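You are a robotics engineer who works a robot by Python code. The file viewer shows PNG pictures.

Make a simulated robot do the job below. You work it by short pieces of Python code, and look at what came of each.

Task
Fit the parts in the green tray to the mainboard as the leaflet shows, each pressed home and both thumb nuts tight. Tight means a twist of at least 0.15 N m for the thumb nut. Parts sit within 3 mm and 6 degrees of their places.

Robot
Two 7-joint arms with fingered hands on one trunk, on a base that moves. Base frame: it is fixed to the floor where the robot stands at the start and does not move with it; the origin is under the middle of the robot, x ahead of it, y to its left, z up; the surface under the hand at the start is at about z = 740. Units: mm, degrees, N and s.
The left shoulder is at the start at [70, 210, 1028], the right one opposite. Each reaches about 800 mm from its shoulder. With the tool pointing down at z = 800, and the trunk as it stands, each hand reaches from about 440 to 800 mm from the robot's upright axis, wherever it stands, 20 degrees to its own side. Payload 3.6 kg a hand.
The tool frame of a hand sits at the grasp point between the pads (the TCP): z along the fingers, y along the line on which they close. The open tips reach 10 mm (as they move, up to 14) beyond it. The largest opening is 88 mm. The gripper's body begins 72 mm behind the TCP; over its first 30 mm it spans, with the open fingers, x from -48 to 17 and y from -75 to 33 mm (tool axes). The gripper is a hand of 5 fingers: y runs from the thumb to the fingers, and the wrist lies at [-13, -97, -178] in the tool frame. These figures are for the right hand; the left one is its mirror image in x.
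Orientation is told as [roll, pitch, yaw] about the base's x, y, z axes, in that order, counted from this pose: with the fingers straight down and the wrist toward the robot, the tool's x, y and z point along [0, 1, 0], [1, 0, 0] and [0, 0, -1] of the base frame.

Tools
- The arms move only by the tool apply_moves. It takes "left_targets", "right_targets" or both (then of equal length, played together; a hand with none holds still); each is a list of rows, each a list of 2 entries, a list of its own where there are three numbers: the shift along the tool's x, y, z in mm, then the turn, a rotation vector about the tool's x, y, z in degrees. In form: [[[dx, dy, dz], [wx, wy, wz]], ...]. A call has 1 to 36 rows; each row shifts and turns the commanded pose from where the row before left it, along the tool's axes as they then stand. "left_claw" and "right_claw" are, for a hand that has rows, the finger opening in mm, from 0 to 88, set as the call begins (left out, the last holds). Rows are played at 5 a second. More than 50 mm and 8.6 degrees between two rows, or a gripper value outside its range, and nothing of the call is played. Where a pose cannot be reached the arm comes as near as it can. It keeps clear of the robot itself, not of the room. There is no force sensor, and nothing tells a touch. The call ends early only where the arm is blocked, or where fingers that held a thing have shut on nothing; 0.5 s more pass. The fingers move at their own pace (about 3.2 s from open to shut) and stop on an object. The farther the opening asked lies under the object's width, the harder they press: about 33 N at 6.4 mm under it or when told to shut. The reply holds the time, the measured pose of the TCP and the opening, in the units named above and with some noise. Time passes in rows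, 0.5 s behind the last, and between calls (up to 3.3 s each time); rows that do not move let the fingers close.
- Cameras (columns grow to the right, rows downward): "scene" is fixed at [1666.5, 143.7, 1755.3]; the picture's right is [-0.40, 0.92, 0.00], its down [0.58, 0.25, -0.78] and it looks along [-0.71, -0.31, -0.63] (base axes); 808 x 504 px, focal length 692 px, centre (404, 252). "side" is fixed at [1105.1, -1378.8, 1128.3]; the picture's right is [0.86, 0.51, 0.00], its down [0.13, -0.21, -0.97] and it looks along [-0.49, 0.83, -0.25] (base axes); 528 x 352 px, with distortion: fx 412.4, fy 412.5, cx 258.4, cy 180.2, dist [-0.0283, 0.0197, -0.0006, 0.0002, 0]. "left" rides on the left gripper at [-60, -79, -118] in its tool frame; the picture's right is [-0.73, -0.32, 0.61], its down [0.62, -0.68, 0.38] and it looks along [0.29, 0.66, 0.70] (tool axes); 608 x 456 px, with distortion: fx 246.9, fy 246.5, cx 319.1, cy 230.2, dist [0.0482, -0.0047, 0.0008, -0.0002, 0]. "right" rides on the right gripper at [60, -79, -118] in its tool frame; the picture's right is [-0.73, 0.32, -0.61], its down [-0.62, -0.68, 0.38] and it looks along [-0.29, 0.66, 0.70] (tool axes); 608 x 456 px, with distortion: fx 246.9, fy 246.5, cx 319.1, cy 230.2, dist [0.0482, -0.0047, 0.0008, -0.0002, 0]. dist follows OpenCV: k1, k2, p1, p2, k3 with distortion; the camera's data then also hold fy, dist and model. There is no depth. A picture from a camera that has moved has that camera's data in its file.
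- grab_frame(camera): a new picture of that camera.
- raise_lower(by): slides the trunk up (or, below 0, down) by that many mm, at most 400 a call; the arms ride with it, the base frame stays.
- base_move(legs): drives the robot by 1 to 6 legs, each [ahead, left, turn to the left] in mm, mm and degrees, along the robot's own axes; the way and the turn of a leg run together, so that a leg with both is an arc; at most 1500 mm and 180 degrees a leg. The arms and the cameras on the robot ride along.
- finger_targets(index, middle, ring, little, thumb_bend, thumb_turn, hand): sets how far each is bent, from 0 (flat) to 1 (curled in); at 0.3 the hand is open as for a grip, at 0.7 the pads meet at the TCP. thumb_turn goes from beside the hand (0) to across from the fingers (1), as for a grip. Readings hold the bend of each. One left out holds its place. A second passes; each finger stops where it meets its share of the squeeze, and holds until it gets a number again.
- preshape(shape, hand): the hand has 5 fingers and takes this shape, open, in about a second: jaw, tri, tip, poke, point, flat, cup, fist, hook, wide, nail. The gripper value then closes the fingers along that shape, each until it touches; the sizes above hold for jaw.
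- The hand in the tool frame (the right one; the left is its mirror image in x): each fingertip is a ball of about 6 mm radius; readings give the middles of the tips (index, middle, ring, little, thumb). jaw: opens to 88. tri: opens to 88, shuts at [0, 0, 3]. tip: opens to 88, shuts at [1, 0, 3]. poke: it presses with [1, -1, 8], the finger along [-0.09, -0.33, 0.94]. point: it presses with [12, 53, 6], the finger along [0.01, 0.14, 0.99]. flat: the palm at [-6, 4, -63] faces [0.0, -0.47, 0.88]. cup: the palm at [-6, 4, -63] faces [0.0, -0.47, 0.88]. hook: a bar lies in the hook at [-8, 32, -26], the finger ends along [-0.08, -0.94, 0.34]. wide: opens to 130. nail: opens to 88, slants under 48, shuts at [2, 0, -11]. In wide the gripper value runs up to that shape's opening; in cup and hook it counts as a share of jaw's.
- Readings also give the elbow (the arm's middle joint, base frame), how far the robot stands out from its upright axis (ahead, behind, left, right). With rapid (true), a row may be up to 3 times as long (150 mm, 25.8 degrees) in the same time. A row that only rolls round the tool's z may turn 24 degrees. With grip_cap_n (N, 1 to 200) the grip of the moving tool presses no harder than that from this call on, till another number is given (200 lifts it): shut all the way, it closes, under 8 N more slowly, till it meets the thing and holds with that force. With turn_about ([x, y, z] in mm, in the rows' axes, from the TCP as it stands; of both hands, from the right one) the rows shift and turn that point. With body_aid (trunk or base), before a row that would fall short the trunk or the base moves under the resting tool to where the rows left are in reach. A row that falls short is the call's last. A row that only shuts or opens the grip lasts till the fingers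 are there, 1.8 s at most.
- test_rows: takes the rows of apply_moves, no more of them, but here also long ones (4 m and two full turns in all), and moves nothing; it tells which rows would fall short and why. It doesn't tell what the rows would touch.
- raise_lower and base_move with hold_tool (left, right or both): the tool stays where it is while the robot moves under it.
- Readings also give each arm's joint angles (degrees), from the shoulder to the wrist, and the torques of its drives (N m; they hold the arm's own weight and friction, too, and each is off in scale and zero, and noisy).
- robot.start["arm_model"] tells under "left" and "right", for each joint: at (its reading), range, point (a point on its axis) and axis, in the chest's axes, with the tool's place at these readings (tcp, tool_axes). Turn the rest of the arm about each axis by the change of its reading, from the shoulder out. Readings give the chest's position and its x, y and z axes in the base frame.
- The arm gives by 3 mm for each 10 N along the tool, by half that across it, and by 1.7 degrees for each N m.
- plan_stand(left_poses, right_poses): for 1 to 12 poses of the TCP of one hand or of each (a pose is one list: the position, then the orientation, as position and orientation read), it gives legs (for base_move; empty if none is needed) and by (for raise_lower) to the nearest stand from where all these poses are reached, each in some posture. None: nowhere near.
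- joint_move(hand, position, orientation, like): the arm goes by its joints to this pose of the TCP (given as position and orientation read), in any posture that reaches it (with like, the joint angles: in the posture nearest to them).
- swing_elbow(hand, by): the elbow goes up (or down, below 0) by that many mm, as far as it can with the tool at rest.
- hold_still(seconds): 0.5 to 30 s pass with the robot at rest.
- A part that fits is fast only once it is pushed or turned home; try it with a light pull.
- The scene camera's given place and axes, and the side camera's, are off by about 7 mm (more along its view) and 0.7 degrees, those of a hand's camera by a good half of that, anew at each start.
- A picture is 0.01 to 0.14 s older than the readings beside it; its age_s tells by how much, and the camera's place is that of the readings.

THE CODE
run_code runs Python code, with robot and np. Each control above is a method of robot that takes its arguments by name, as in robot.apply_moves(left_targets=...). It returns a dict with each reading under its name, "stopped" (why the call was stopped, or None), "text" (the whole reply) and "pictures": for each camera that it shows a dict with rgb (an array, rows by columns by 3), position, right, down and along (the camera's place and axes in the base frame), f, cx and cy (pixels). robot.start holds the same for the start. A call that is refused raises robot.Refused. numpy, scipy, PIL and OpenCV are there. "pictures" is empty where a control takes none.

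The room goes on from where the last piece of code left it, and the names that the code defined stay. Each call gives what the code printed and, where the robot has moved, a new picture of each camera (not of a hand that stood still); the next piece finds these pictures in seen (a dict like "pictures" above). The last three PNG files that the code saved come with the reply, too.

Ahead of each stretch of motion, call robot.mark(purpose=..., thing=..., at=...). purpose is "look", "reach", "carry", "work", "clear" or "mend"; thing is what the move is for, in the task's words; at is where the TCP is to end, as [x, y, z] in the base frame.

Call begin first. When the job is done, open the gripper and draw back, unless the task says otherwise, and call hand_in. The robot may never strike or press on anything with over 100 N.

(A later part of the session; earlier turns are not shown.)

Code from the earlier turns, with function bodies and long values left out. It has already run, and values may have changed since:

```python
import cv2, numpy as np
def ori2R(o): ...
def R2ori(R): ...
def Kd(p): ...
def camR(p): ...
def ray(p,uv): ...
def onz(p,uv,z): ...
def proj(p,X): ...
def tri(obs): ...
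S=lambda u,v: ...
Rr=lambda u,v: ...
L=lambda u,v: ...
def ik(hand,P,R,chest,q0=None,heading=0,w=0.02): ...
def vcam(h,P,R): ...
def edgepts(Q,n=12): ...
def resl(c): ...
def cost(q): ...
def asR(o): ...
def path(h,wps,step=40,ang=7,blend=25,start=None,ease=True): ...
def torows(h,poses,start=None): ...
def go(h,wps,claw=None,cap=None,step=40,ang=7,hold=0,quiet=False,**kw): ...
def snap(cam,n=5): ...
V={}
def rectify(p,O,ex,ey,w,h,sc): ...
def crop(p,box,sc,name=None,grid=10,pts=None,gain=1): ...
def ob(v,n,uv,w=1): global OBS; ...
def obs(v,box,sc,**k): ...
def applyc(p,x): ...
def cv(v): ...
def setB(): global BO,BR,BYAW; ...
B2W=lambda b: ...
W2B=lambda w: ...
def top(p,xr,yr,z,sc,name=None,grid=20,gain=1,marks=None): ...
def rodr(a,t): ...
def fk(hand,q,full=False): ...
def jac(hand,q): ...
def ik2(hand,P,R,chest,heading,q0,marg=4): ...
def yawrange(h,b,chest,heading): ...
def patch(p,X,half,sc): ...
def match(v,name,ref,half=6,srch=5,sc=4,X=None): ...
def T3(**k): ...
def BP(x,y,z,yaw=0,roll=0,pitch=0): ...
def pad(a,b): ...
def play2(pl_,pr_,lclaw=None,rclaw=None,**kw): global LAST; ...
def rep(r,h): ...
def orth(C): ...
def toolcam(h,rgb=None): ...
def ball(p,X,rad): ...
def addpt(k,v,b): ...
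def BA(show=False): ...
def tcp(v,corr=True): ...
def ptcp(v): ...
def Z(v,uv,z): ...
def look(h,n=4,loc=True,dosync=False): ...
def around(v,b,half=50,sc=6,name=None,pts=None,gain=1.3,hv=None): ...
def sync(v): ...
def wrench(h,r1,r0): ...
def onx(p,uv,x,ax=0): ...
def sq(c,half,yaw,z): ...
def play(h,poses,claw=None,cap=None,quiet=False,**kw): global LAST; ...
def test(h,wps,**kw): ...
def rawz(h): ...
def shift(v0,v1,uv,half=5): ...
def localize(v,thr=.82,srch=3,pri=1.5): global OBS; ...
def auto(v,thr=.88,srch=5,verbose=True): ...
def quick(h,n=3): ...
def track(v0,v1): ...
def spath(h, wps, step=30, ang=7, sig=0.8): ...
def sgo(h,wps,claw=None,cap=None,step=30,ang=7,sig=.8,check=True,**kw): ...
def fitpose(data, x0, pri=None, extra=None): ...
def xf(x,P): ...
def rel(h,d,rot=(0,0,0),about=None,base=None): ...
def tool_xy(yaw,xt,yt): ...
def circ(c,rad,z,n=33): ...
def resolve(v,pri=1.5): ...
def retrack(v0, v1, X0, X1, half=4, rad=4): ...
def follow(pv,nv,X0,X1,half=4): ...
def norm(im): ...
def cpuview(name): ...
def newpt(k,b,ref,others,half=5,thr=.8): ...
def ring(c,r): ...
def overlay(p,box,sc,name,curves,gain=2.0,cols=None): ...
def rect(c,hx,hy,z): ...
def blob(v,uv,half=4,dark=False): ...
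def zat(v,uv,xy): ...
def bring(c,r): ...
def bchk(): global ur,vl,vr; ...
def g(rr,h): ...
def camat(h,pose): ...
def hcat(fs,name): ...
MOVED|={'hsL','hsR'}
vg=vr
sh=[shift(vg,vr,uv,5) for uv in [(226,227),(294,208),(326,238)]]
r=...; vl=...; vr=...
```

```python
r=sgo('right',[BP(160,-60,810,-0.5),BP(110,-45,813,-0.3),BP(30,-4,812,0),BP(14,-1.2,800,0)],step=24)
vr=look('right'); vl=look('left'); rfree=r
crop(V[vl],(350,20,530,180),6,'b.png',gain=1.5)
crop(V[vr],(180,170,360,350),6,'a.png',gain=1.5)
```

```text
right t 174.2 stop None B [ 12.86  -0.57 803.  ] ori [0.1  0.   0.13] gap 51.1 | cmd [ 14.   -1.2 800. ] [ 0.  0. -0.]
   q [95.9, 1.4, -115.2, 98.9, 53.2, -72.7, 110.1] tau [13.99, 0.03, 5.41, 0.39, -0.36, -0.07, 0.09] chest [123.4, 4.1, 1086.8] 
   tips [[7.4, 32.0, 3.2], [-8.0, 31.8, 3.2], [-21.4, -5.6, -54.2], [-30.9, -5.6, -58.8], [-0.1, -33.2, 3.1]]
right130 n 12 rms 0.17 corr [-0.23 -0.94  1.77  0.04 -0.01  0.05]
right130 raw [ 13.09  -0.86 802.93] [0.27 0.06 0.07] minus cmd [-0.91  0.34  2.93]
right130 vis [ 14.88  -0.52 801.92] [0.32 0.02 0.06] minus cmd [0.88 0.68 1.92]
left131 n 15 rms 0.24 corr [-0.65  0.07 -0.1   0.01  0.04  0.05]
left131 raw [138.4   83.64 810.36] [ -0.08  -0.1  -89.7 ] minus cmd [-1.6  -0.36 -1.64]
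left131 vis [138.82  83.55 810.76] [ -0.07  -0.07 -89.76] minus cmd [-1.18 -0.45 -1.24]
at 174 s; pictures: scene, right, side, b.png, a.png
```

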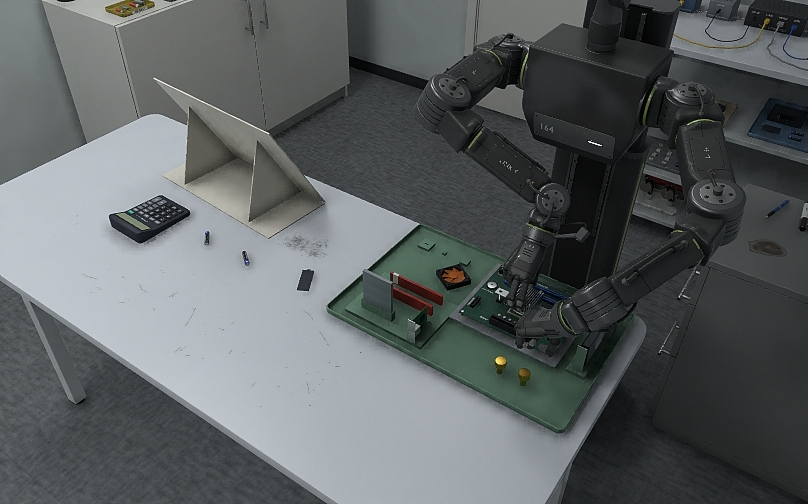

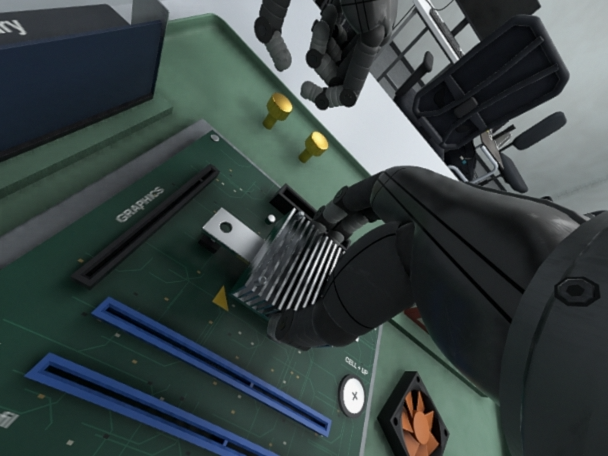

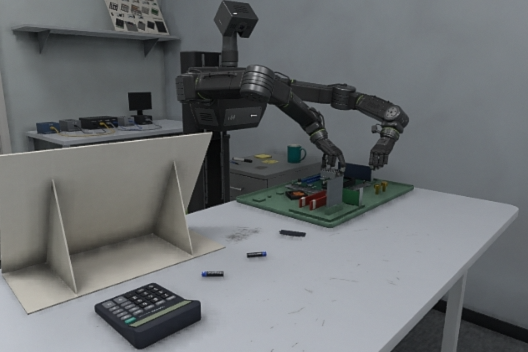

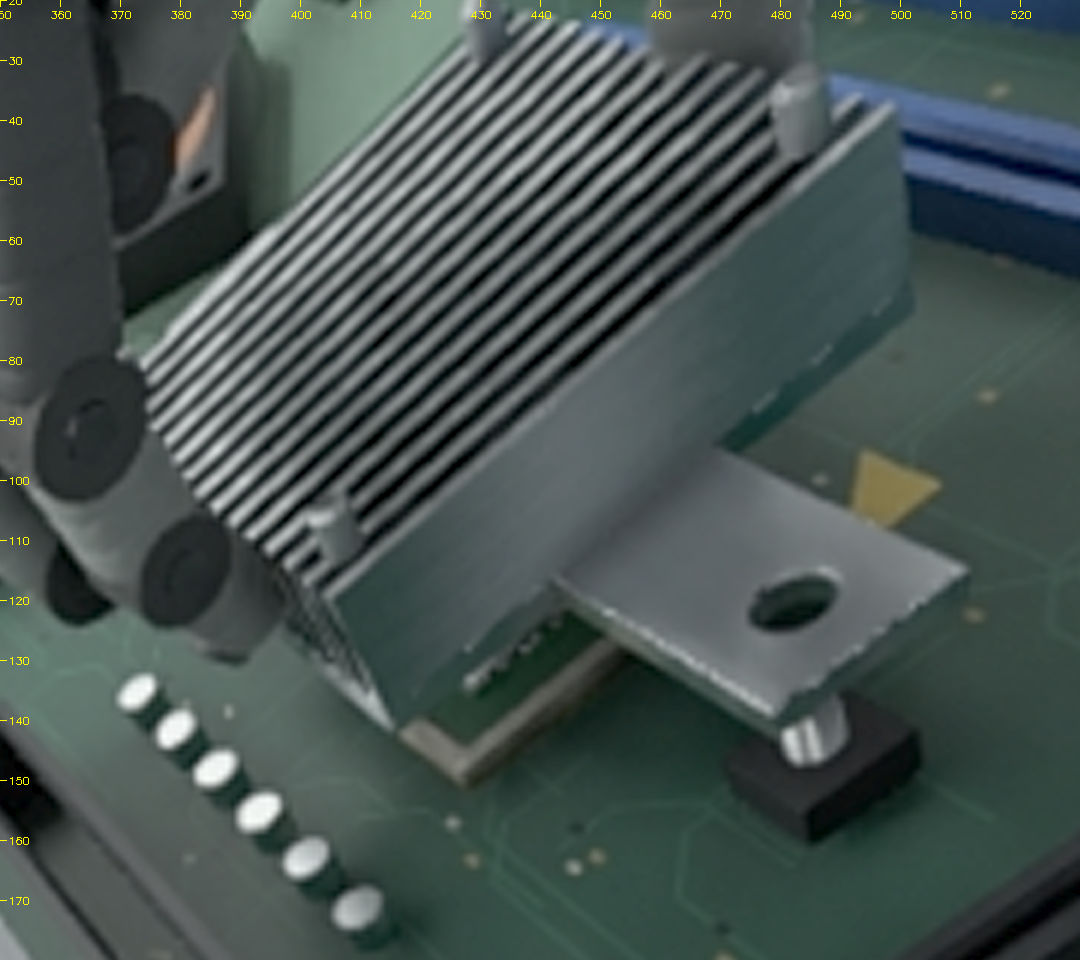

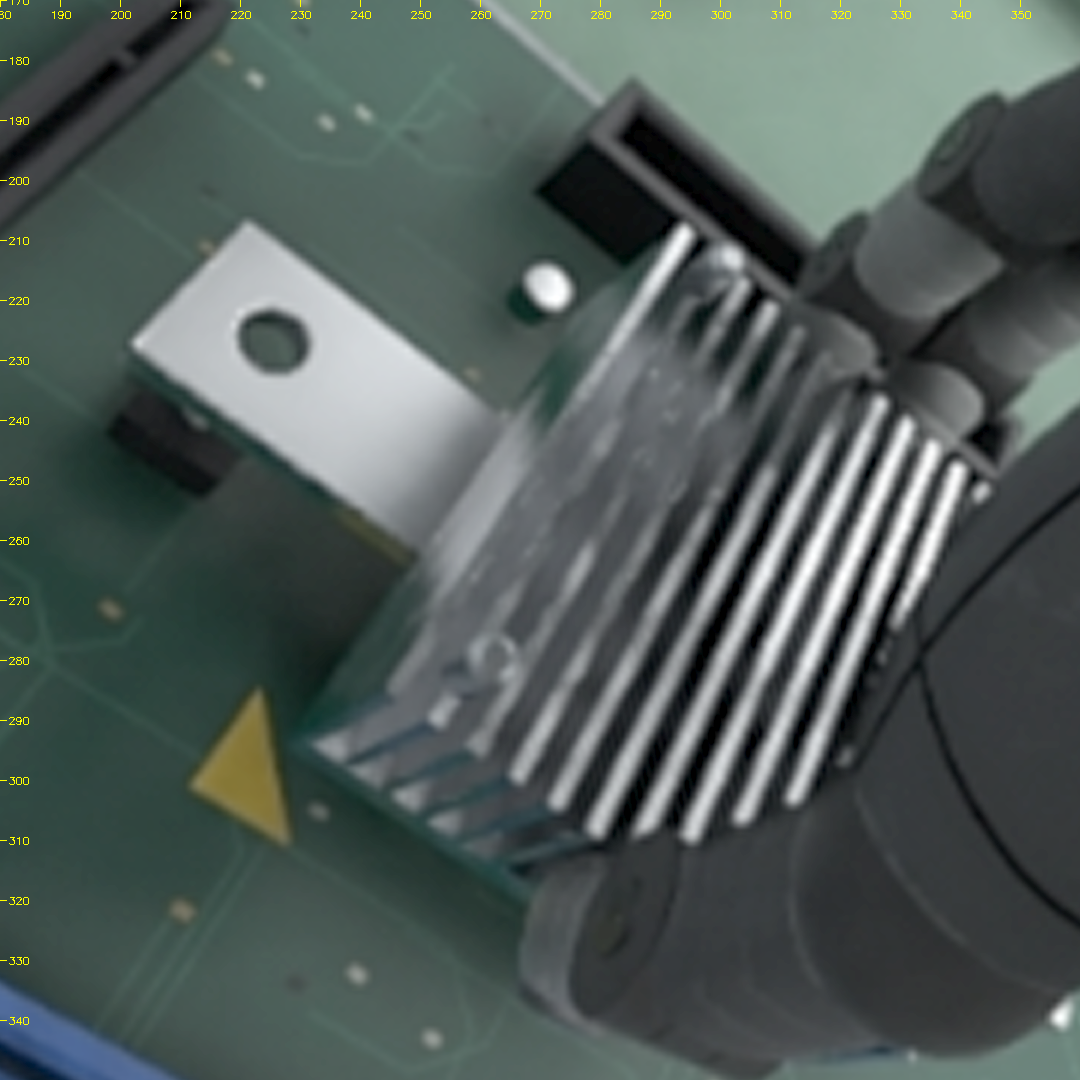

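```python
D=[(vr,(0,52,3.9),(225.5,226.9)),(vr,(-9,61,3.9),(201.5,227.2)),(vr,(9,61,3.9),(221.3,206.4)),(vr,(29.1,28.3,22.2),(294.3,207.4)),(vr,(24.4,24.3,27.8),(301.3,212.6)),(vr,(-24.5,24.4,27.8),(262.2,279.2)),(vr,(-29.1,28.3,22.2),(245.5,285.5)),
(vl,(0,52,3.9),(482.6,119.9)),(vl,(-9,61,3.9),(511.5,114.6)),(vl,(9,61,3.9),(478.7,138.6)),(vl,(29.1,28.3,22.2),(404,118.8)),(vl,(-29.1,28.3,22.2),(498.6,37)),(vl,(24.4,24.3,27.8),(404.3,104.8)),(vl,(-24.5,24.4,27.8),(482.7,34.3))]
out=fitpose(D,[15,0,785,0,0,0]); print(out)
print(T3(**{vr:(225.5,226.9),vl:(482.6,119.9)}))
print(proj(cv(vl),B2W(np.array([15,52.1,769.4]))))
overlay(cv(vl),(460,100,520,165),14,'b.png',[rect((15,52.05),6,6,769.4),bring((15,52.05,769.4),2.9)],gain=2)
```

```text
pose [ 13.99  -0.19 785.47   0.28  -0.83   0.05] sd [0.2  0.13 0.27 0.37 0.29 0.2 ] 
res [[-0.3, -0.3], [-0.5, 0.3], [-0.3, -0.1], [0.1, 0.0], [0.1, 0.0], [0.0, 0.3], [-0.0, 0.2], [-0.4, 0.6], [0.1, -0.4], [-0.3, 0.6], [-0.0, 1.0], [-0.4, -0.0], [-0.4, -0.2], [0.3, -1.0]]
[ 13.99  -0.19 785.47   0.28  -0.83   0.05]
(array([ 13.64,  51.66, 789.75]), np.float64(0.2))
[485.53 144.58]
at 174 s; pictures: b.png
```

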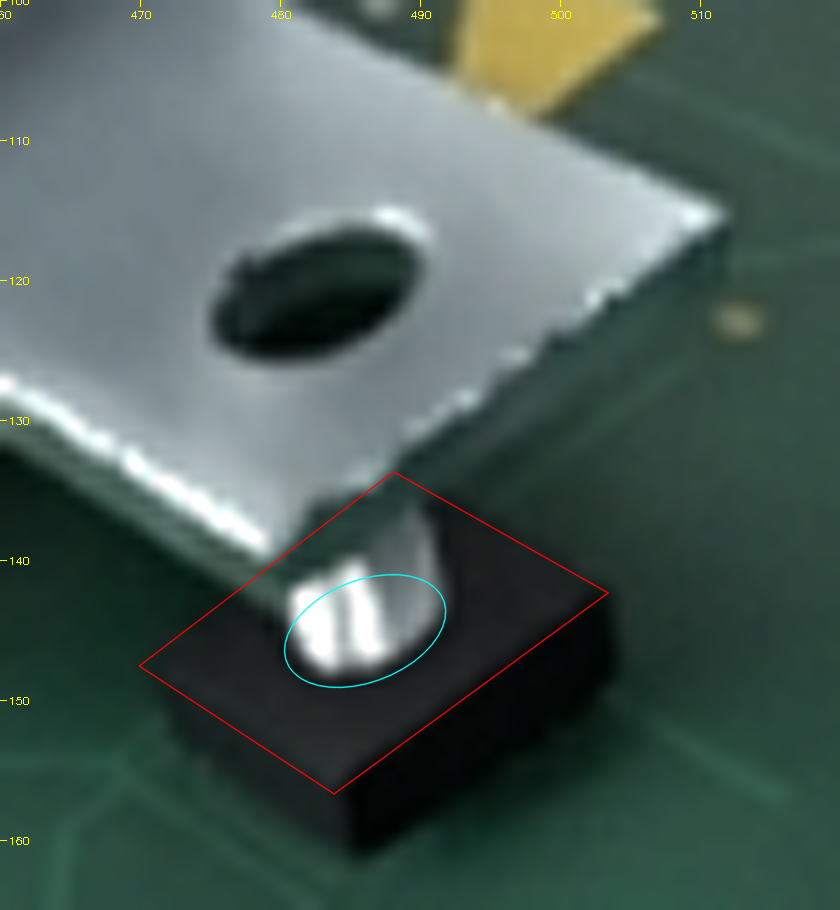

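```python
v0=vr
r=play('right',[rel('right',(1.1,0.25,-1.5),(-0.2,0.3,0)),rel('right',(1.2,0.3,-4),(-0.25,0.4,0)),rel('right',(1.2,0.3,-7),(-0.25,0.4,0)),rel('right',(1.2,0.3,-10.5),(-0.25,0.4,0))])
vr=look('right'); vl=look('left'); wrench('right',r,rfree)
print([shift(v0,vr,uv,5) for uv in [(202,227),(294,208),(326,238)]])
crop(V[vl],(350,20,530,180),6,'b.png',gain=1.5)
crop(V[vr],(180,170,360,350),6,'a.png',gain=1.5)
```

```text
right t 175.4 stop None B [ 13.52  -0.32 792.2 ] ori [-0.1   0.6   0.03] gap 51.1 | cmd [ 15.2  -0.9 789.5] [-0.25  0.4  -0.  ]
   q [94.7, 1.0, -115.7, 97.6, 52.8, -72.2, 109.7] tau [13.15, 0.0, 5.3, 0.23, -0.46, -0.1, 0.15] chest [123.5, 4.0, 1086.8] 
   tips [[7.4, 32.0, 3.2], [-8.0, 31.8, 3.2], [-21.4, -5.6, -54.2], [-30.9, -5.6, -58.8], [-0.1, -33.2, 3.1]]
right132 n 10 rms 0.22 corr [-0.57  0.61  0.01  0.04 -0.08  0.05]
right132 raw [ 16.02  -0.97 792.28] [-0.19  0.45  0.09] minus cmd [ 0.82 -0.07  2.78]
right132 vis [ 15.42  -0.71 791.58] [-0.09  0.46  0.11] minus cmd [0.22 0.19 2.08]
left133 n 16 rms 0.27 corr [-0.71 -0.07 -0.18  0.01  0.04  0.08]
left133 raw [138.5   83.67 810.35] [ -0.08  -0.1  -89.7 ] minus cmd [-1.5  -0.33 -1.65]
left133 vis [138.87  83.52 810.9 ] [ -0.05  -0.06 -89.77] minus cmd [-1.13 -0.48 -1.1 ]
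wrench on tool (tool axes) [-1.4  -0.35 -1.76  0.23  0.18 -0.17] | vertical only: F -1.3 at x,y -65.1 -187.0
[(np.float64(-0.4), np.float64(1.0), 0.99), (np.float64(-0.3), np.float64(0.2), 0.95), (np.float64(0.0), np.float64(0.0), 0.99)]
at 175 s; pictures: scene, right, side, b.png, a.png
```

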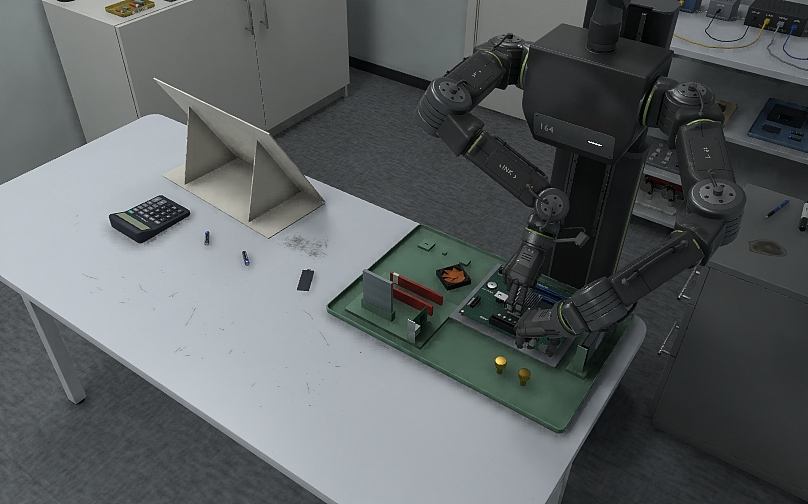

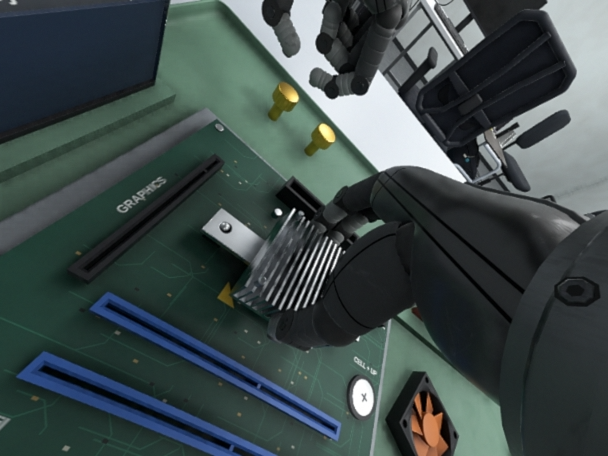

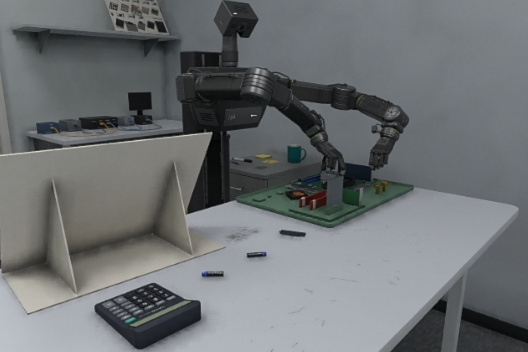

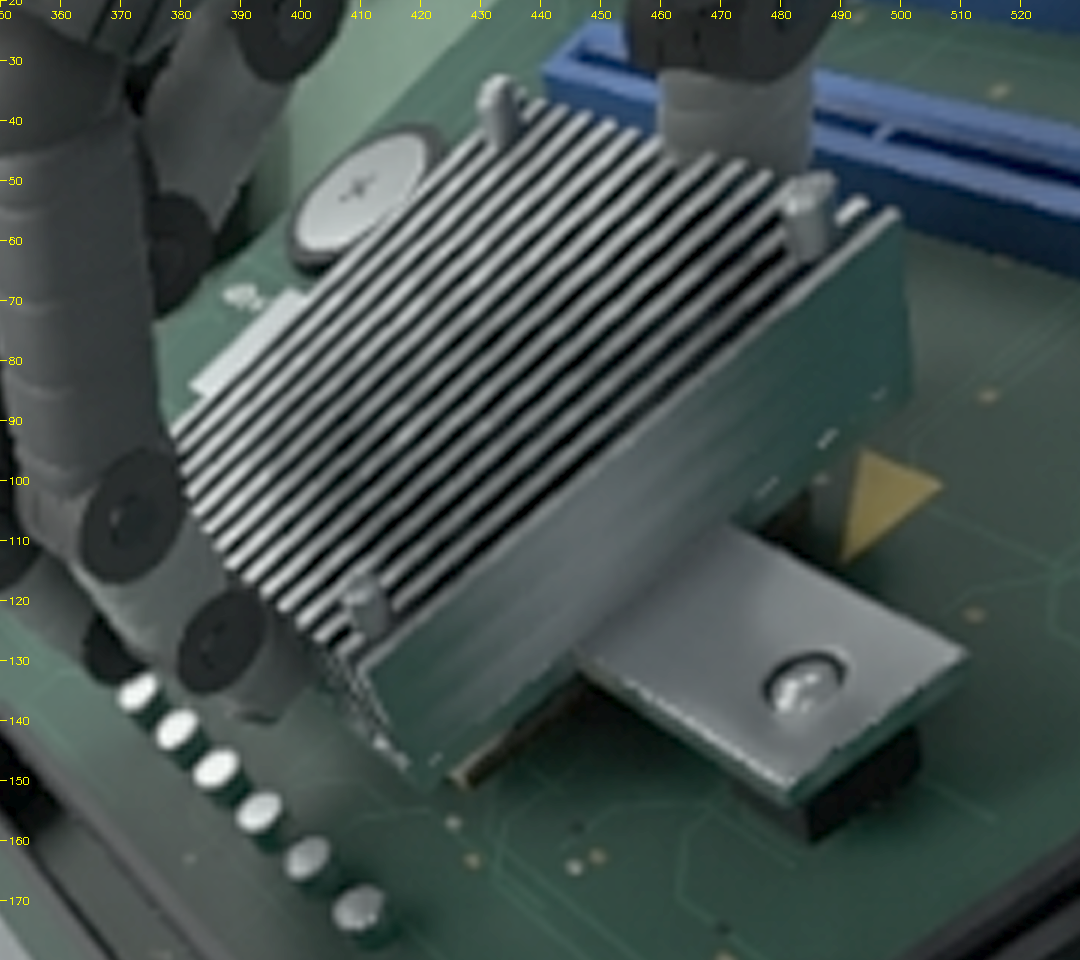

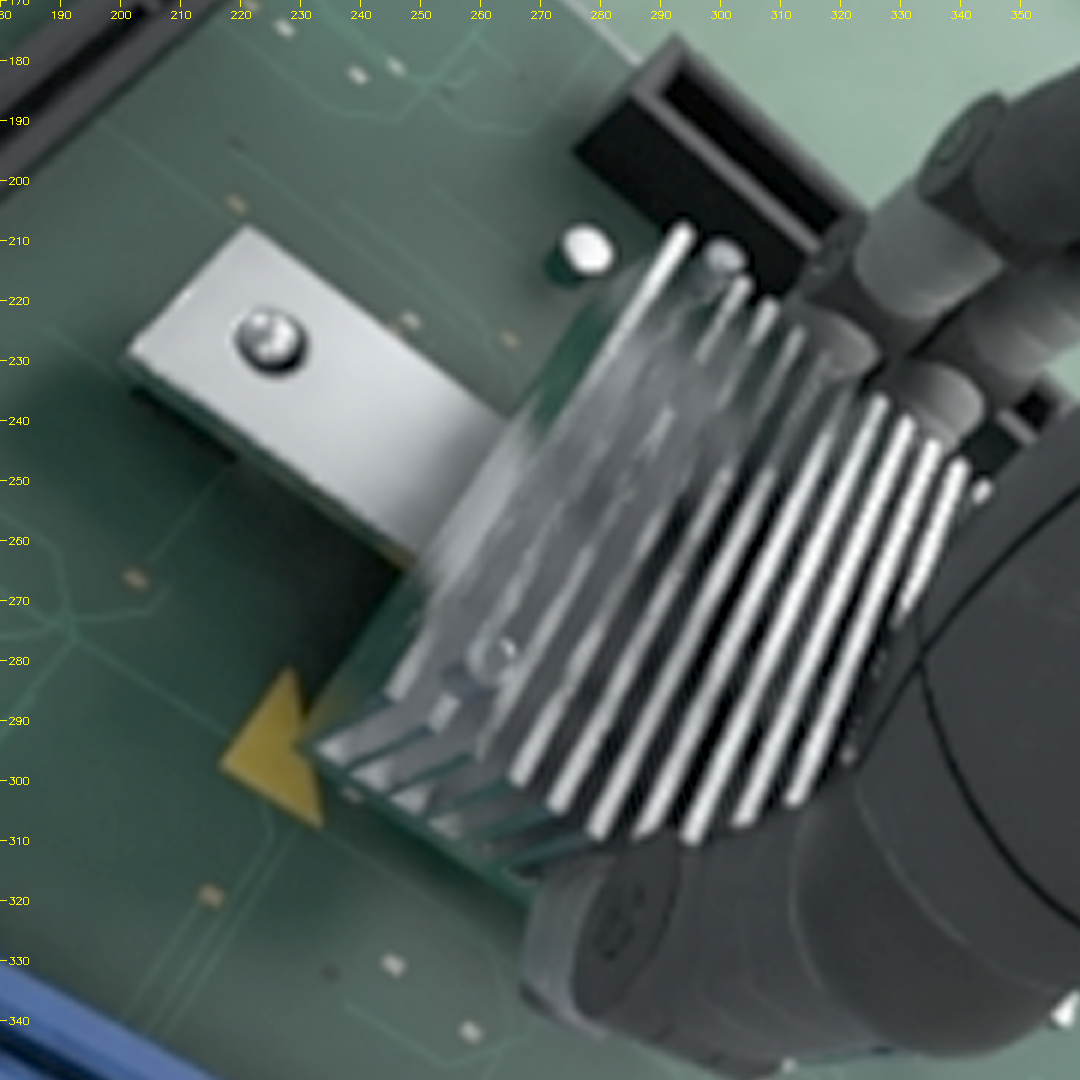

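```python
r=play('right',[rel('right',(0.6,0.45,-0.5)),rel('right',(0.6,0.45,-2)),rel('right',(0.6,0.45,-4))])
vr=look('right'); vl=look('left'); wrench('right',r,rfree)
print([shift(v0,vr,uv,5) for uv in [(202,227),(294,208),(326,238)]])
crop(V[vl],(350,20,530,180),6,'b.png',gain=1.5)
crop(V[vr],(180,170,360,350),6,'a.png',gain=1.5)
```

```text
right t 176.5 stop None B [ 14.5    0.81 787.1 ] ori [-0.1   0.6   0.03] gap 51.1 | cmd [ 15.8   -0.45 785.5 ] [-0.25  0.4   0.  ]
   q [94.1, 0.7, -116.0, 97.0, 52.4, -72.0, 109.7] tau [13.19, 0.06, 5.33, 0.16, -0.49, -0.12, 0.12] chest [123.4, 4.1, 1086.8] 
   tips [[7.4, 32.0, 3.2], [-8.0, 31.8, 3.2], [-21.4, -5.6, -54.2], [-30.9, -5.6, -58.8], [-0.1, -33.2, 3.1]]
right134 n 10 rms 0.2 corr [ 0.27  0.48  2.29  0.02 -0.01  0.04]
right134 raw [ 14.89   1.3  789.21] [-0.11  0.51  0.15] minus cmd [-0.91  1.75  3.71]
right134 vis [ 16.17   0.21 787.57] [-0.07  0.49  0.14] minus cmd [0.37 0.66 2.07]
left135 n 12 rms 0.28 corr [-0.66  0.09 -0.16  0.02  0.03  0.05]
left135 raw [138.41  83.64 810.46] [ -0.07  -0.1  -89.7 ] minus cmd [-1.59 -0.36 -1.54]
left135 vis [138.85  83.57 810.93] [ -0.06  -0.08 -89.76] minus cmd [-1.15 -0.43 -1.07]
wrench on tool (tool axes) [-1.5  -0.6  -1.66  0.21  0.22 -0.16] | vertical only: F -1.1 at x,y -43.0 -230.2
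[(np.float64(-0.2), np.float64(0.6), 0.98), (np.float64(-0.1), np.float64(0.0), 0.94), (np.float64(0.0), np.float64(0.1), 0.98)]
at 176 s; pictures: scene, right, side, b.png, a.png
```

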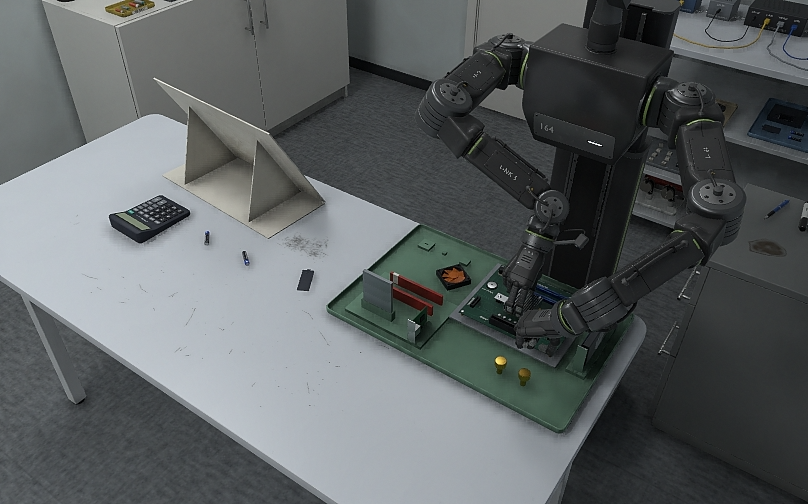

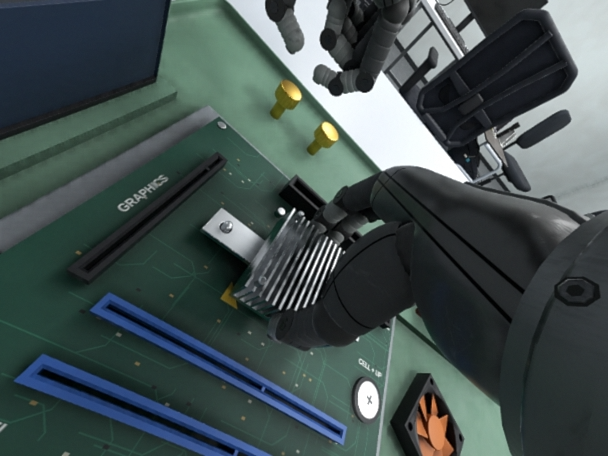

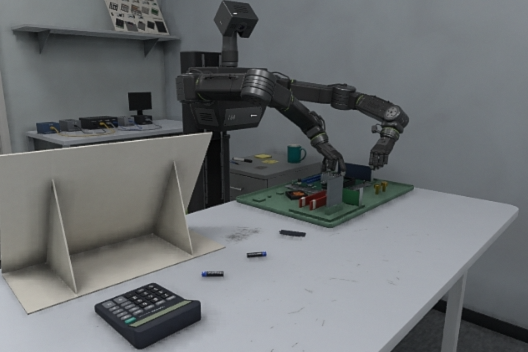

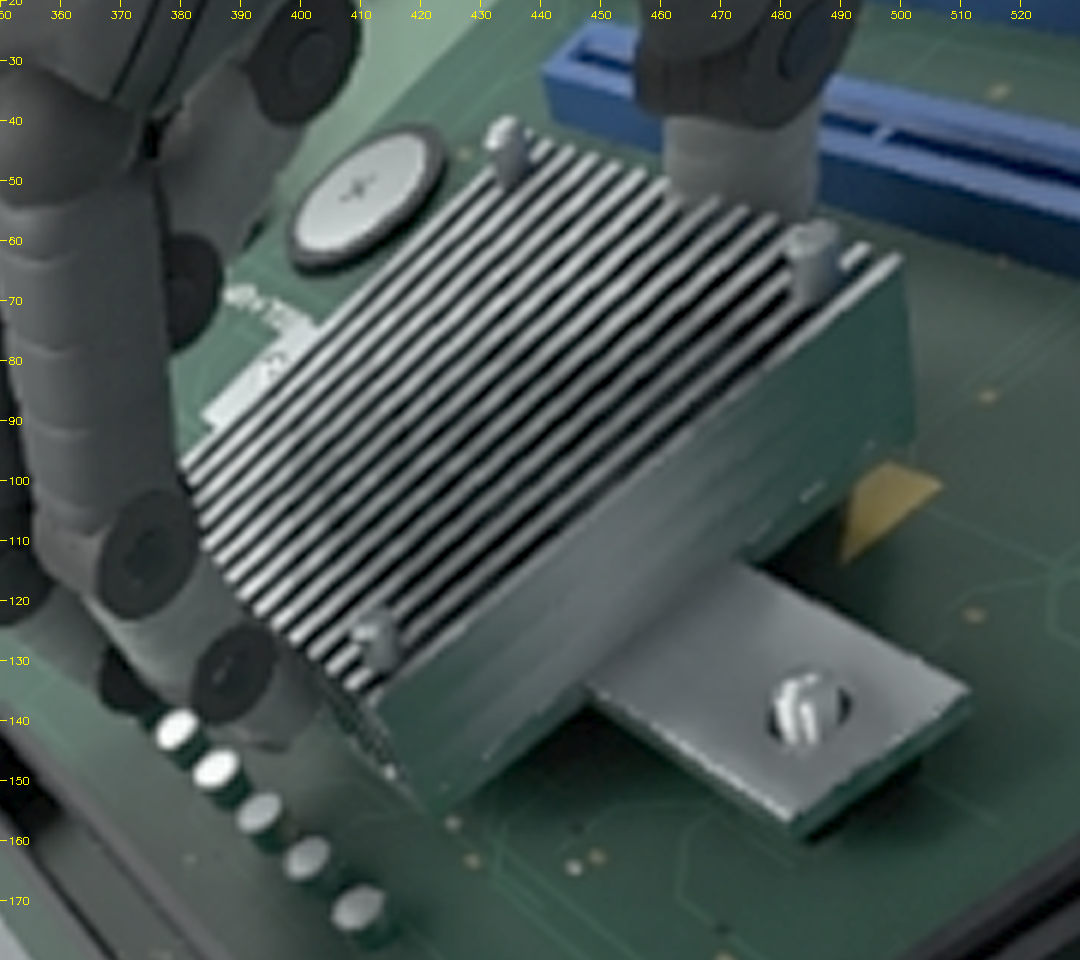

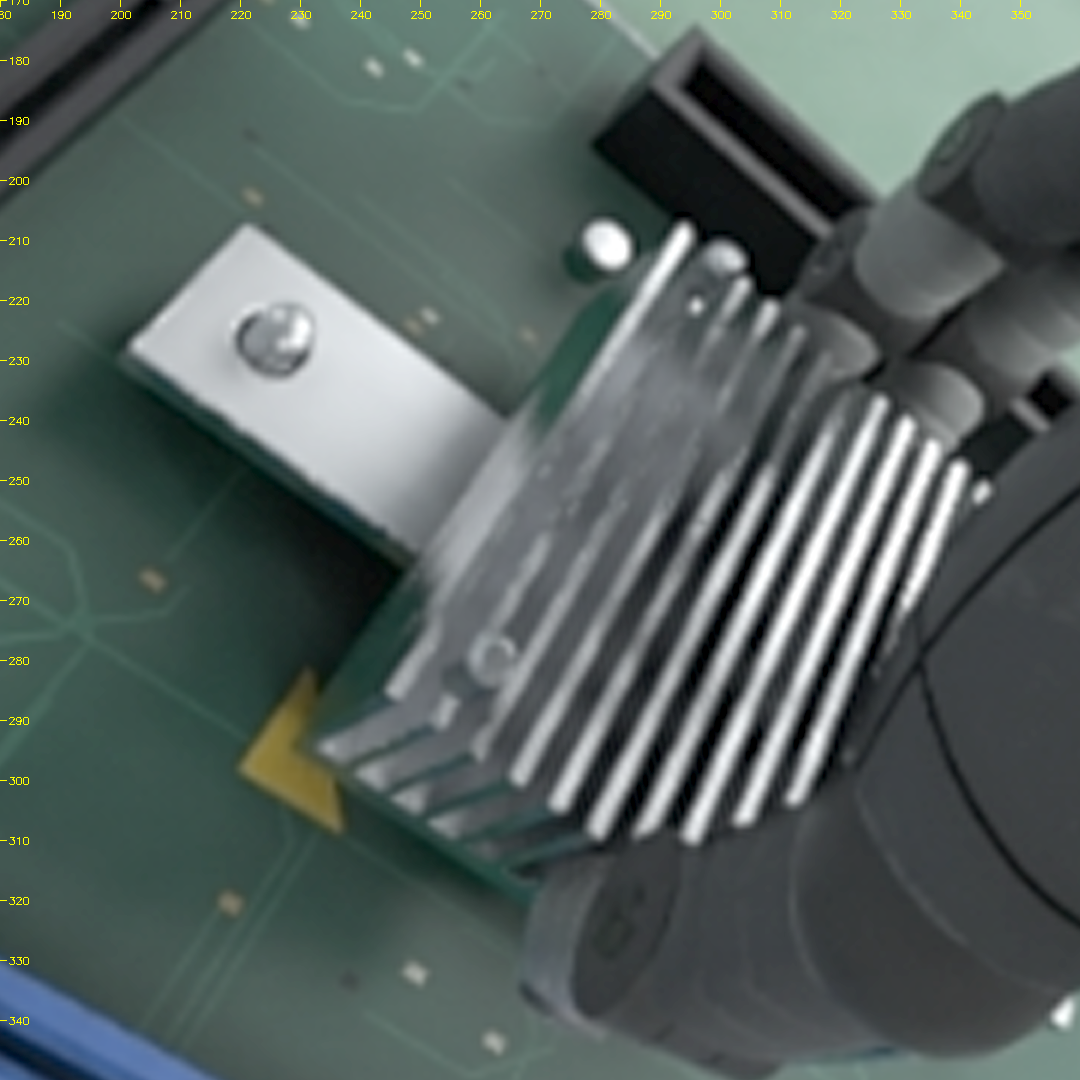

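```python
robot.mark(purpose='work',thing='heat sink',at=B2W(np.array([15.8,0,785])).tolist())
rfree=r; l0=vl
r=play('right',[rel('right',(-0.1,-0.1,-d)) for d in (2,4.5,7.5,10.5,13)],cap=28)
vr=look('right'); vl=look('left'); wrench('right',r,rfree)
print([shift(v0,vr,uv,5) for uv in [(202,227),(294,208),(326,238)]])
print([shift(l0,vl,uv,5) for uv in [(510,135),(499,63),(434,43),(412,125)]])
crop(V[vl],(350,20,530,180),6,'b.png',gain=1.5)
crop(V[vr],(180,170,360,350),6,'a.png',gain=1.5)
```

```text
right t 177.9 stop None B [ 13.39   0.77 783.7 ] ori [-0.1   0.2  -0.07] gap 44.4 | cmd [ 15.7   -0.55 772.5 ] [-0.25  0.4  -0.  ]
   q [93.1, 0.5, -116.3, 96.2, 51.4, -71.8, 109.9] tau [5.17, -1.12, 0.23, 1.17, 1.22, 0.64, -0.01] chest [120.2, 4.5, 1088.3] 
   tips [[6.9, 31.4, 2.9], [-7.2, 32.2, 2.6], [-22.1, -3.9, -55.1], [-30.9, -5.6, -58.8], [0.0, -32.5, 1.7]]
right136 n 11 rms 0.23 corr [ 0.57 -0.55  1.23  0.1  -0.05  0.07]
right136 raw [ 14.69   0.32 782.87] [-0.1   0.24 -0.04] minus cmd [-1.01  0.87 10.37]
right136 vis [ 16.21   0.15 782.54] [ 0.01  0.18 -0.02] minus cmd [ 0.51  0.7  10.04]
left137 n 12 rms 0.26 corr [-0.67  0.07  0.17  0.01  0.    0.07]
left137 raw [137.17  83.22 811.09] [ -0.11  -0.07 -89.72] minus cmd [-2.83 -0.78 -0.91]
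left137 vis [137.76  82.92 811.36] [ -0.07  -0.05 -89.78] minus cmd [-2.24 -1.08 -0.64]
wrench on tool (tool axes) [ -3.5   -1.09 -19.36  -0.31   0.39  -0.17] | vertical only: F -17.9 at x,y -8.7 12.2
[(np.float64(1.2), np.float64(0.0), 0.98), (np.float64(2.5), np.float64(-1.8), 0.93), (np.float64(3.0), np.float64(-1.3), 0.96)]
[(np.float64(0.6), np.float64(1.5), 0.97), (np.float64(-1.4), np.float64(2.9), 0.96), (np.float64(-1.5), np.float64(4.0), 0.94), (np.float64(0.3), np.float64(3.0), 0.89)]
at 178 s; pictures: scene, right, side, b.png, a.png
```

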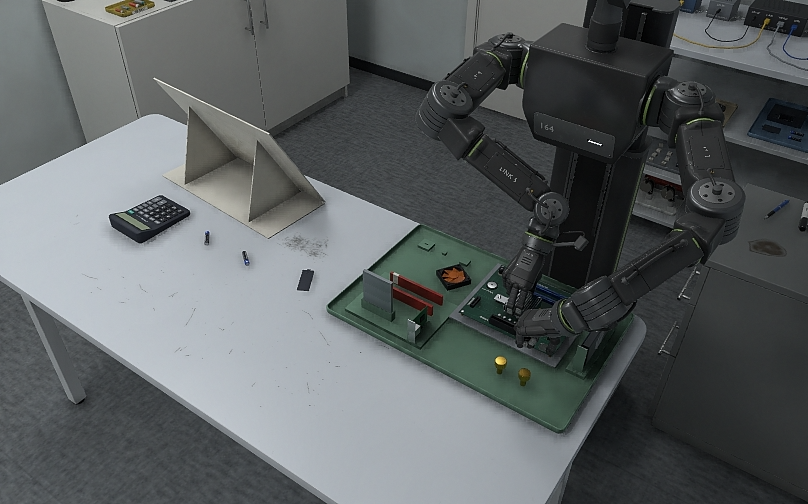

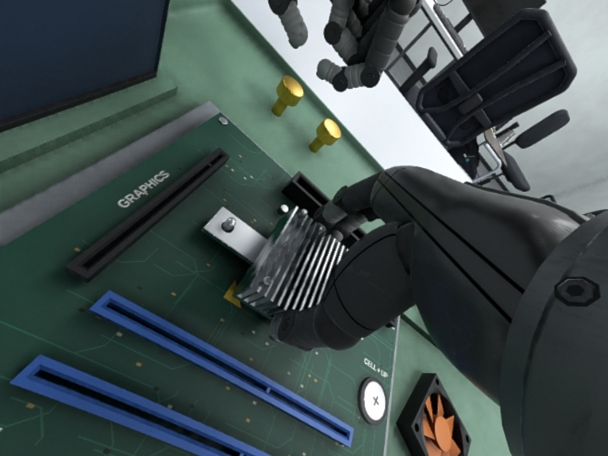

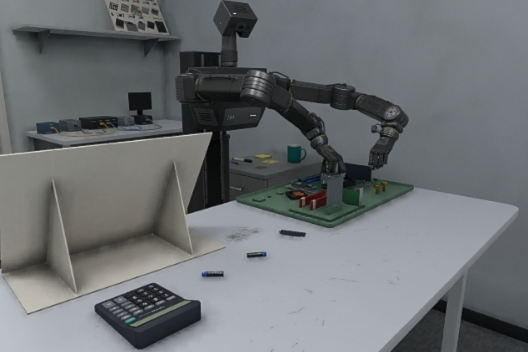

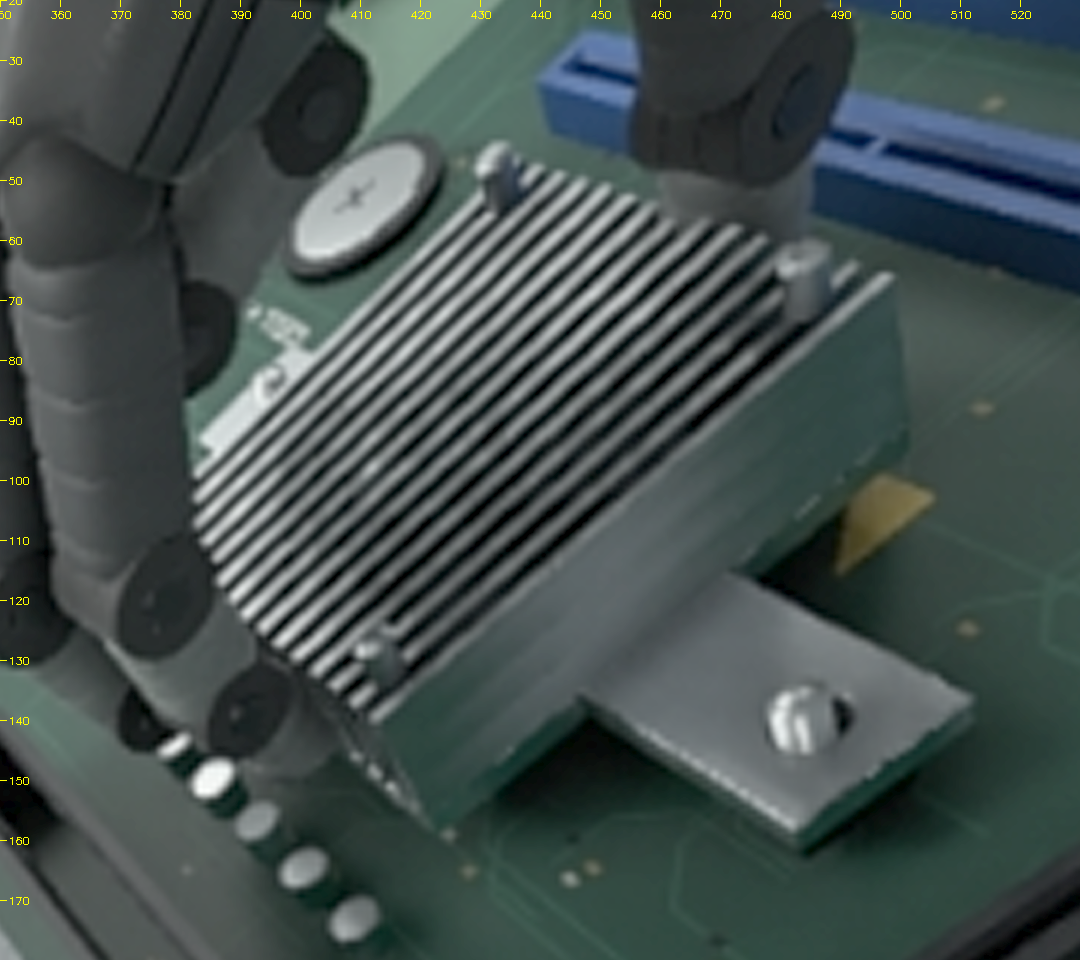

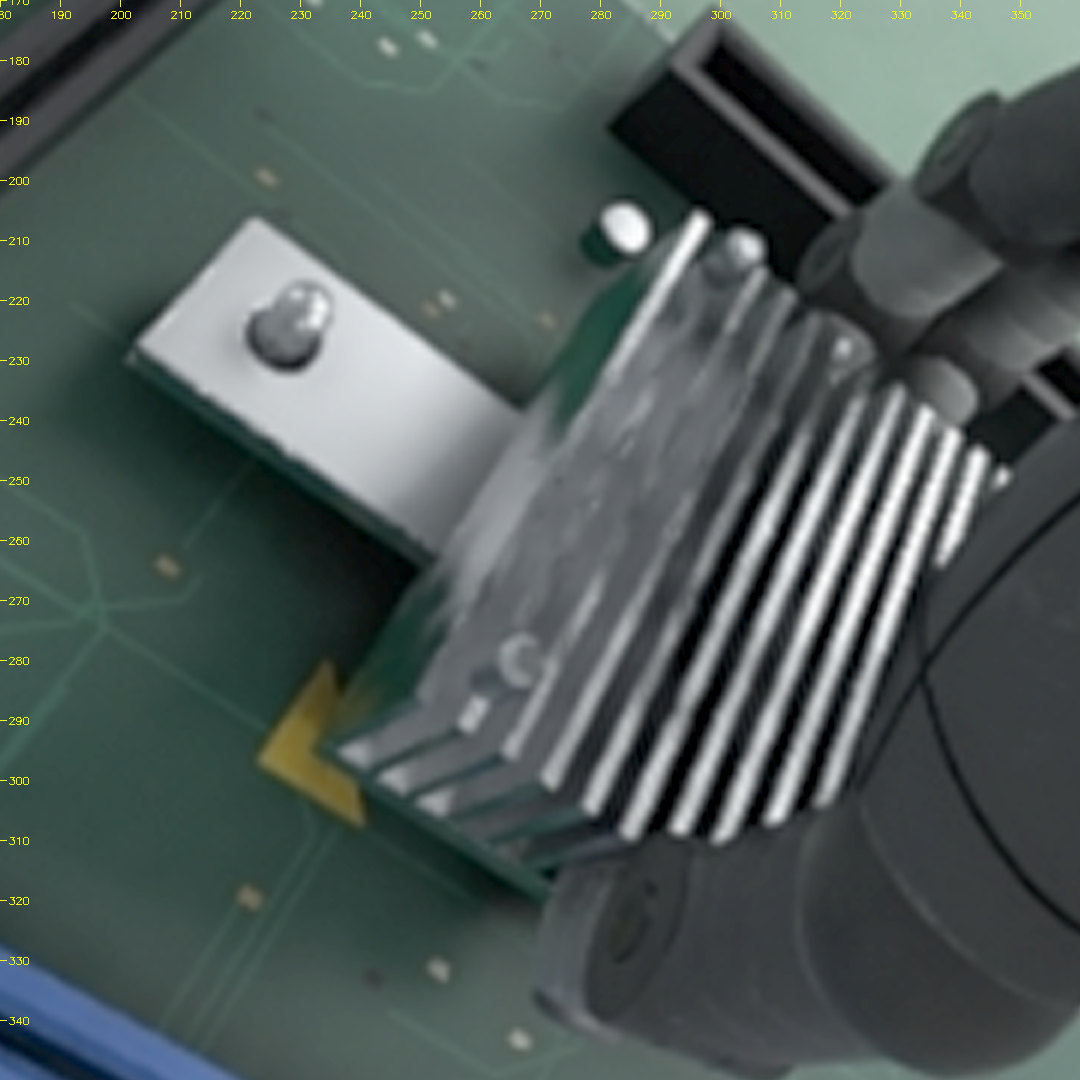

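```python
D=[(vr,(-9,61,3.9),(202.6,227.2)),(vr,(9,61,3.9),(222.6,205.6)),(vr,(29.1,28.3,22.2),(296.8,205.4)),(vr,(24.4,24.3,27.8),(304,211)),(vr,(-24.5,24.4,27.8),(267,279.6)),
(vl,(-9,61,3.9),(512.5,136.5)),(vl,(9,61,3.9),(482.6,158.7)),(vl,(29.1,28.3,22.2),(412,140)),(vl,(-29.1,28.3,22.2),(498.5,65.6)),(vl,(24.4,24.3,27.8),(412.6,127.2)),(vl,(-24.5,24.4,27.8),(483.8,62.8)),(vl,(-24.5,-24.4,27.8),(432.3,46))]
HS=fitpose(D,[15,0,770,0,0,0]); print(T3(**{vr:(202.6,227.2),vl:(512.5,136.5)}),T3(**{vr:(222.6,205.6),vl:(482.6,158.7)}))
l0=vl; v0=vr
r=play('right',[rel('right',(0,0,d)) for d in (4,8,11,12.6)])
vr=look('right'); vl=look('left'); wrench('right',r,rfree)
print([shift(v0,vr,uv,5) for uv in [(202,227),(294,208),(326,238)]])
D2=[]
for v,m,uv in D:
    w=vr if v[0]=='r' else vl
    s=shift(v,w,uv,5); D2.append((w,m,(uv[0]+s[0],uv[1]+s[1])))
fitpose(D2,HS)
```

```text
pose [ 14.73  -0.06 769.72  -0.04  -0.02   0.9 ] sd [0.19 0.12 0.21 0.27 0.33 0.18] 
res [[-0.3, 0.2], [-0.5, -0.1], [0.0, 0.4], [0.3, -0.1], [-0.1, -0.1], [0.0, -0.1], [-0.2, 0.3], [0.0, 0.3], [-0.3, 0.1], [-0.8, -0.5], [0.4, -0.2], [-0.1, 0.1]]
(array([  4.88,  60.8 , 773.63]), np.float64(0.2)) (array([ 22.71,  60.96, 773.72]), np.float64(0.3))
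right t 179.0 stop None B [ 15.59   2.38 787.6 ] ori [-0.2   0.4   0.03] gap 44.8 | cmd [ 15.7   -0.55 785.1 ] [-0.25  0.4   0.  ]
   q [93.7, 0.8, -115.6, 96.9, 52.1, -72.3, 109.4] tau [14.19, 0.69, 5.68, 0.38, -0.32, -0.12, 0.04] chest [122.0, 4.7, 1087.0] 
   tips [[7.9, 30.5, 3.4], [-6.0, 32.1, 2.3], [-22.1, -3.9, -55.1], [-30.9, -5.6, -58.8], [0.0, -32.5, 1.7]]
right138 n 11 rms 0.2 corr [-0.46  1.35  1.46  0.   -0.04  0.02]
right138 raw [ 16.43   1.5  788.65] [-0.1   0.48  0.12] minus cmd [0.73 2.05 3.55]
right138 vis [ 16.27   0.65 786.78] [-0.06  0.49  0.13] minus cmd [0.57 1.2  1.68]
left139 n 12 rms 0.3 corr [-0.7   0.46  0.   -0.01  0.01  0.04]
left139 raw [138.01  83.51 810.95] [ -0.09  -0.11 -89.74] minus cmd [-1.99 -0.49 -1.05]
left139 vis [138.83  83.62 811.2 ] [ -0.07  -0.09 -89.77] minus cmd [-1.17 -0.38 -0.8 ]
wrench on tool (tool axes) [ 2.98  0.59  3.25 -0.4  -0.39  0.3 ] | vertical only: F 2.2 at x,y -64.5 -180.5
[(np.float64(-1.1), np.float64(-0.4), 0.99), (np.float64(-1.2), np.float64(0.2), 0.99), (np.float64(-1.5), np.float64(-0.2), 0.94)]
pose [ 15.54   0.83 772.3    0.15  -0.27   1.1 ] sd [0.23 0.14 0.26 0.33 0.38 0.22] 
res [[0.2, 0.3], [-0.2, -0.0], [0.1, 0.1], [0.1, -0.2], [-0.8, 0.3], [1.3, 0.1], [-1.6, 0.9], [-0.5, 0.9], [1.8, -0.6], [-1.3, -0.1], [-0.1, -1.0], [-0.3, 0.4]]
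at 179 s; pictures: scene, right, side
```

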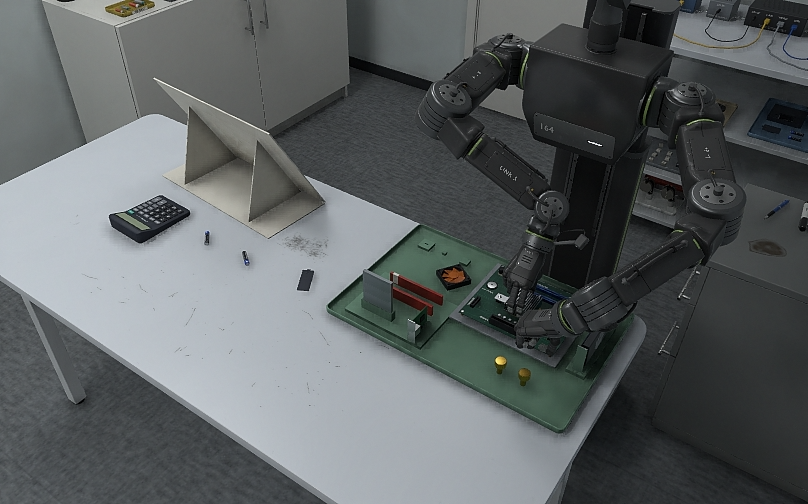

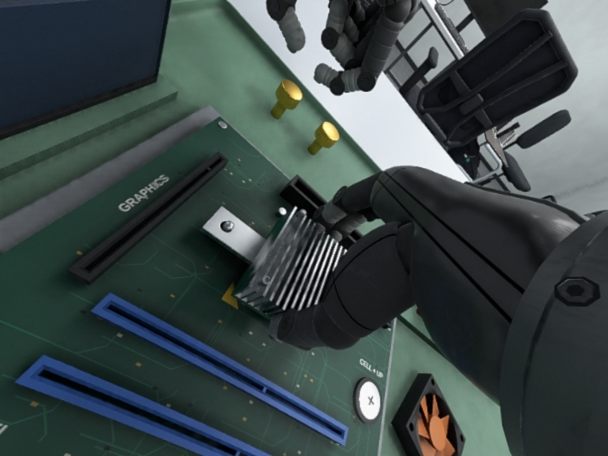

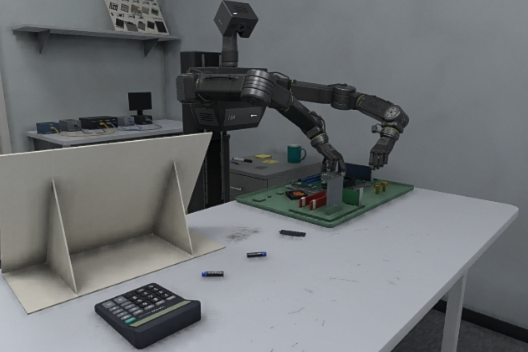

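```python
rfree=r
ro=(0,0,-0.9)
r=play('right',[rel('right',(-0.2,-0.2,2.5),(0,0,-0.5)),rel('right',(-0.3,-0.3,4.5),ro),rel('right',(-0.3,-0.3,2),ro),rel('right',(-0.3,-0.3,-1.5),ro),rel('right',(-0.3,-0.3,-5),ro),rel('right',(-0.3,-0.3,-9),ro),rel('right',(-0.3,-0.3,-13),ro),rel('right',(-0.3,-0.3,-16),ro)])
vr=look('right'); vl=look('left'); wrench('right',r,rfree)
def refit(D,x0):
    D2=[]
    for v,m,uv in D:
        w=vr if v[0]=='r' else vl
        s=shift(v,w,uv,5)
        if s[2]>0.75: D2.append((w,m,(uv[0]+s[0],uv[1]+s[1])))
    return fitpose(D2,x0)
refit(D,HS)
```

```text
right t 181.1 stop None B [ 14.79  -0.04 779.1 ] ori [-0.1   0.   -0.67] gap 44.8 | cmd [ 15.4   -0.85 769.1 ] [-0.25  0.4  -0.9 ]
   q [92.8, 0.0, -116.9, 95.7, 51.0, -71.7, 110.9] tau [4.63, 0.1, -0.29, 1.33, 1.46, 0.6, -0.08] chest [120.6, 4.3, 1087.8] 
   tips [[6.9, 30.8, 2.9], [-6.4, 31.6, 3.0], [-22.1, -3.9, -55.1], [-30.9, -5.6, -58.8], [-2.7, -33.3, 2.0]]
right140 n 10 rms 0.2 corr [ 0.48  1.26  1.83 -0.01 -0.01  0.02]
right140 raw [ 16.17   2.05 780.2 ] [ 0.03 -0.1  -0.52] minus cmd [ 0.77  2.9  11.1 ]
right140 vis [ 16.61   0.4  778.71] [ 0.06 -0.09 -0.54] minus cmd [1.21 1.25 9.61]
left141 n 12 rms 0.37 corr [-0.23 -0.45 -0.81  0.07  0.03  0.05]
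left141 raw [138.25  82.96 810.68] [  0.04  -0.03 -89.73] minus cmd [-1.75 -1.04 -1.32]
left141 vis [137.77  82.99 811.57] [  0.03  -0.05 -89.82] minus cmd [-2.23 -1.01 -0.43]
wrench on tool (tool axes) [ -3.04  -1.28 -22.77  -0.07   0.33  -0.19] | vertical only: F -21.5 at x,y -7.4 -2.5
pose [ 14.8    0.04 769.87  -0.13  -0.16   0.32] sd [0.18 0.12 0.21 0.27 0.32 0.18] 
res [[-0.5, 0.1], [-0.6, -0.1], [-0.0, 0.4], [0.1, -0.0], [-0.0, 0.0], [-0.2, 0.1], [-0.2, 0.2], [-0.1, 0.3], [-0.1, -0.0], [-0.9, -0.5], [0.4, -0.5], [-0.2, 0.1]]
at 181 s; pictures: scene, right, side
```

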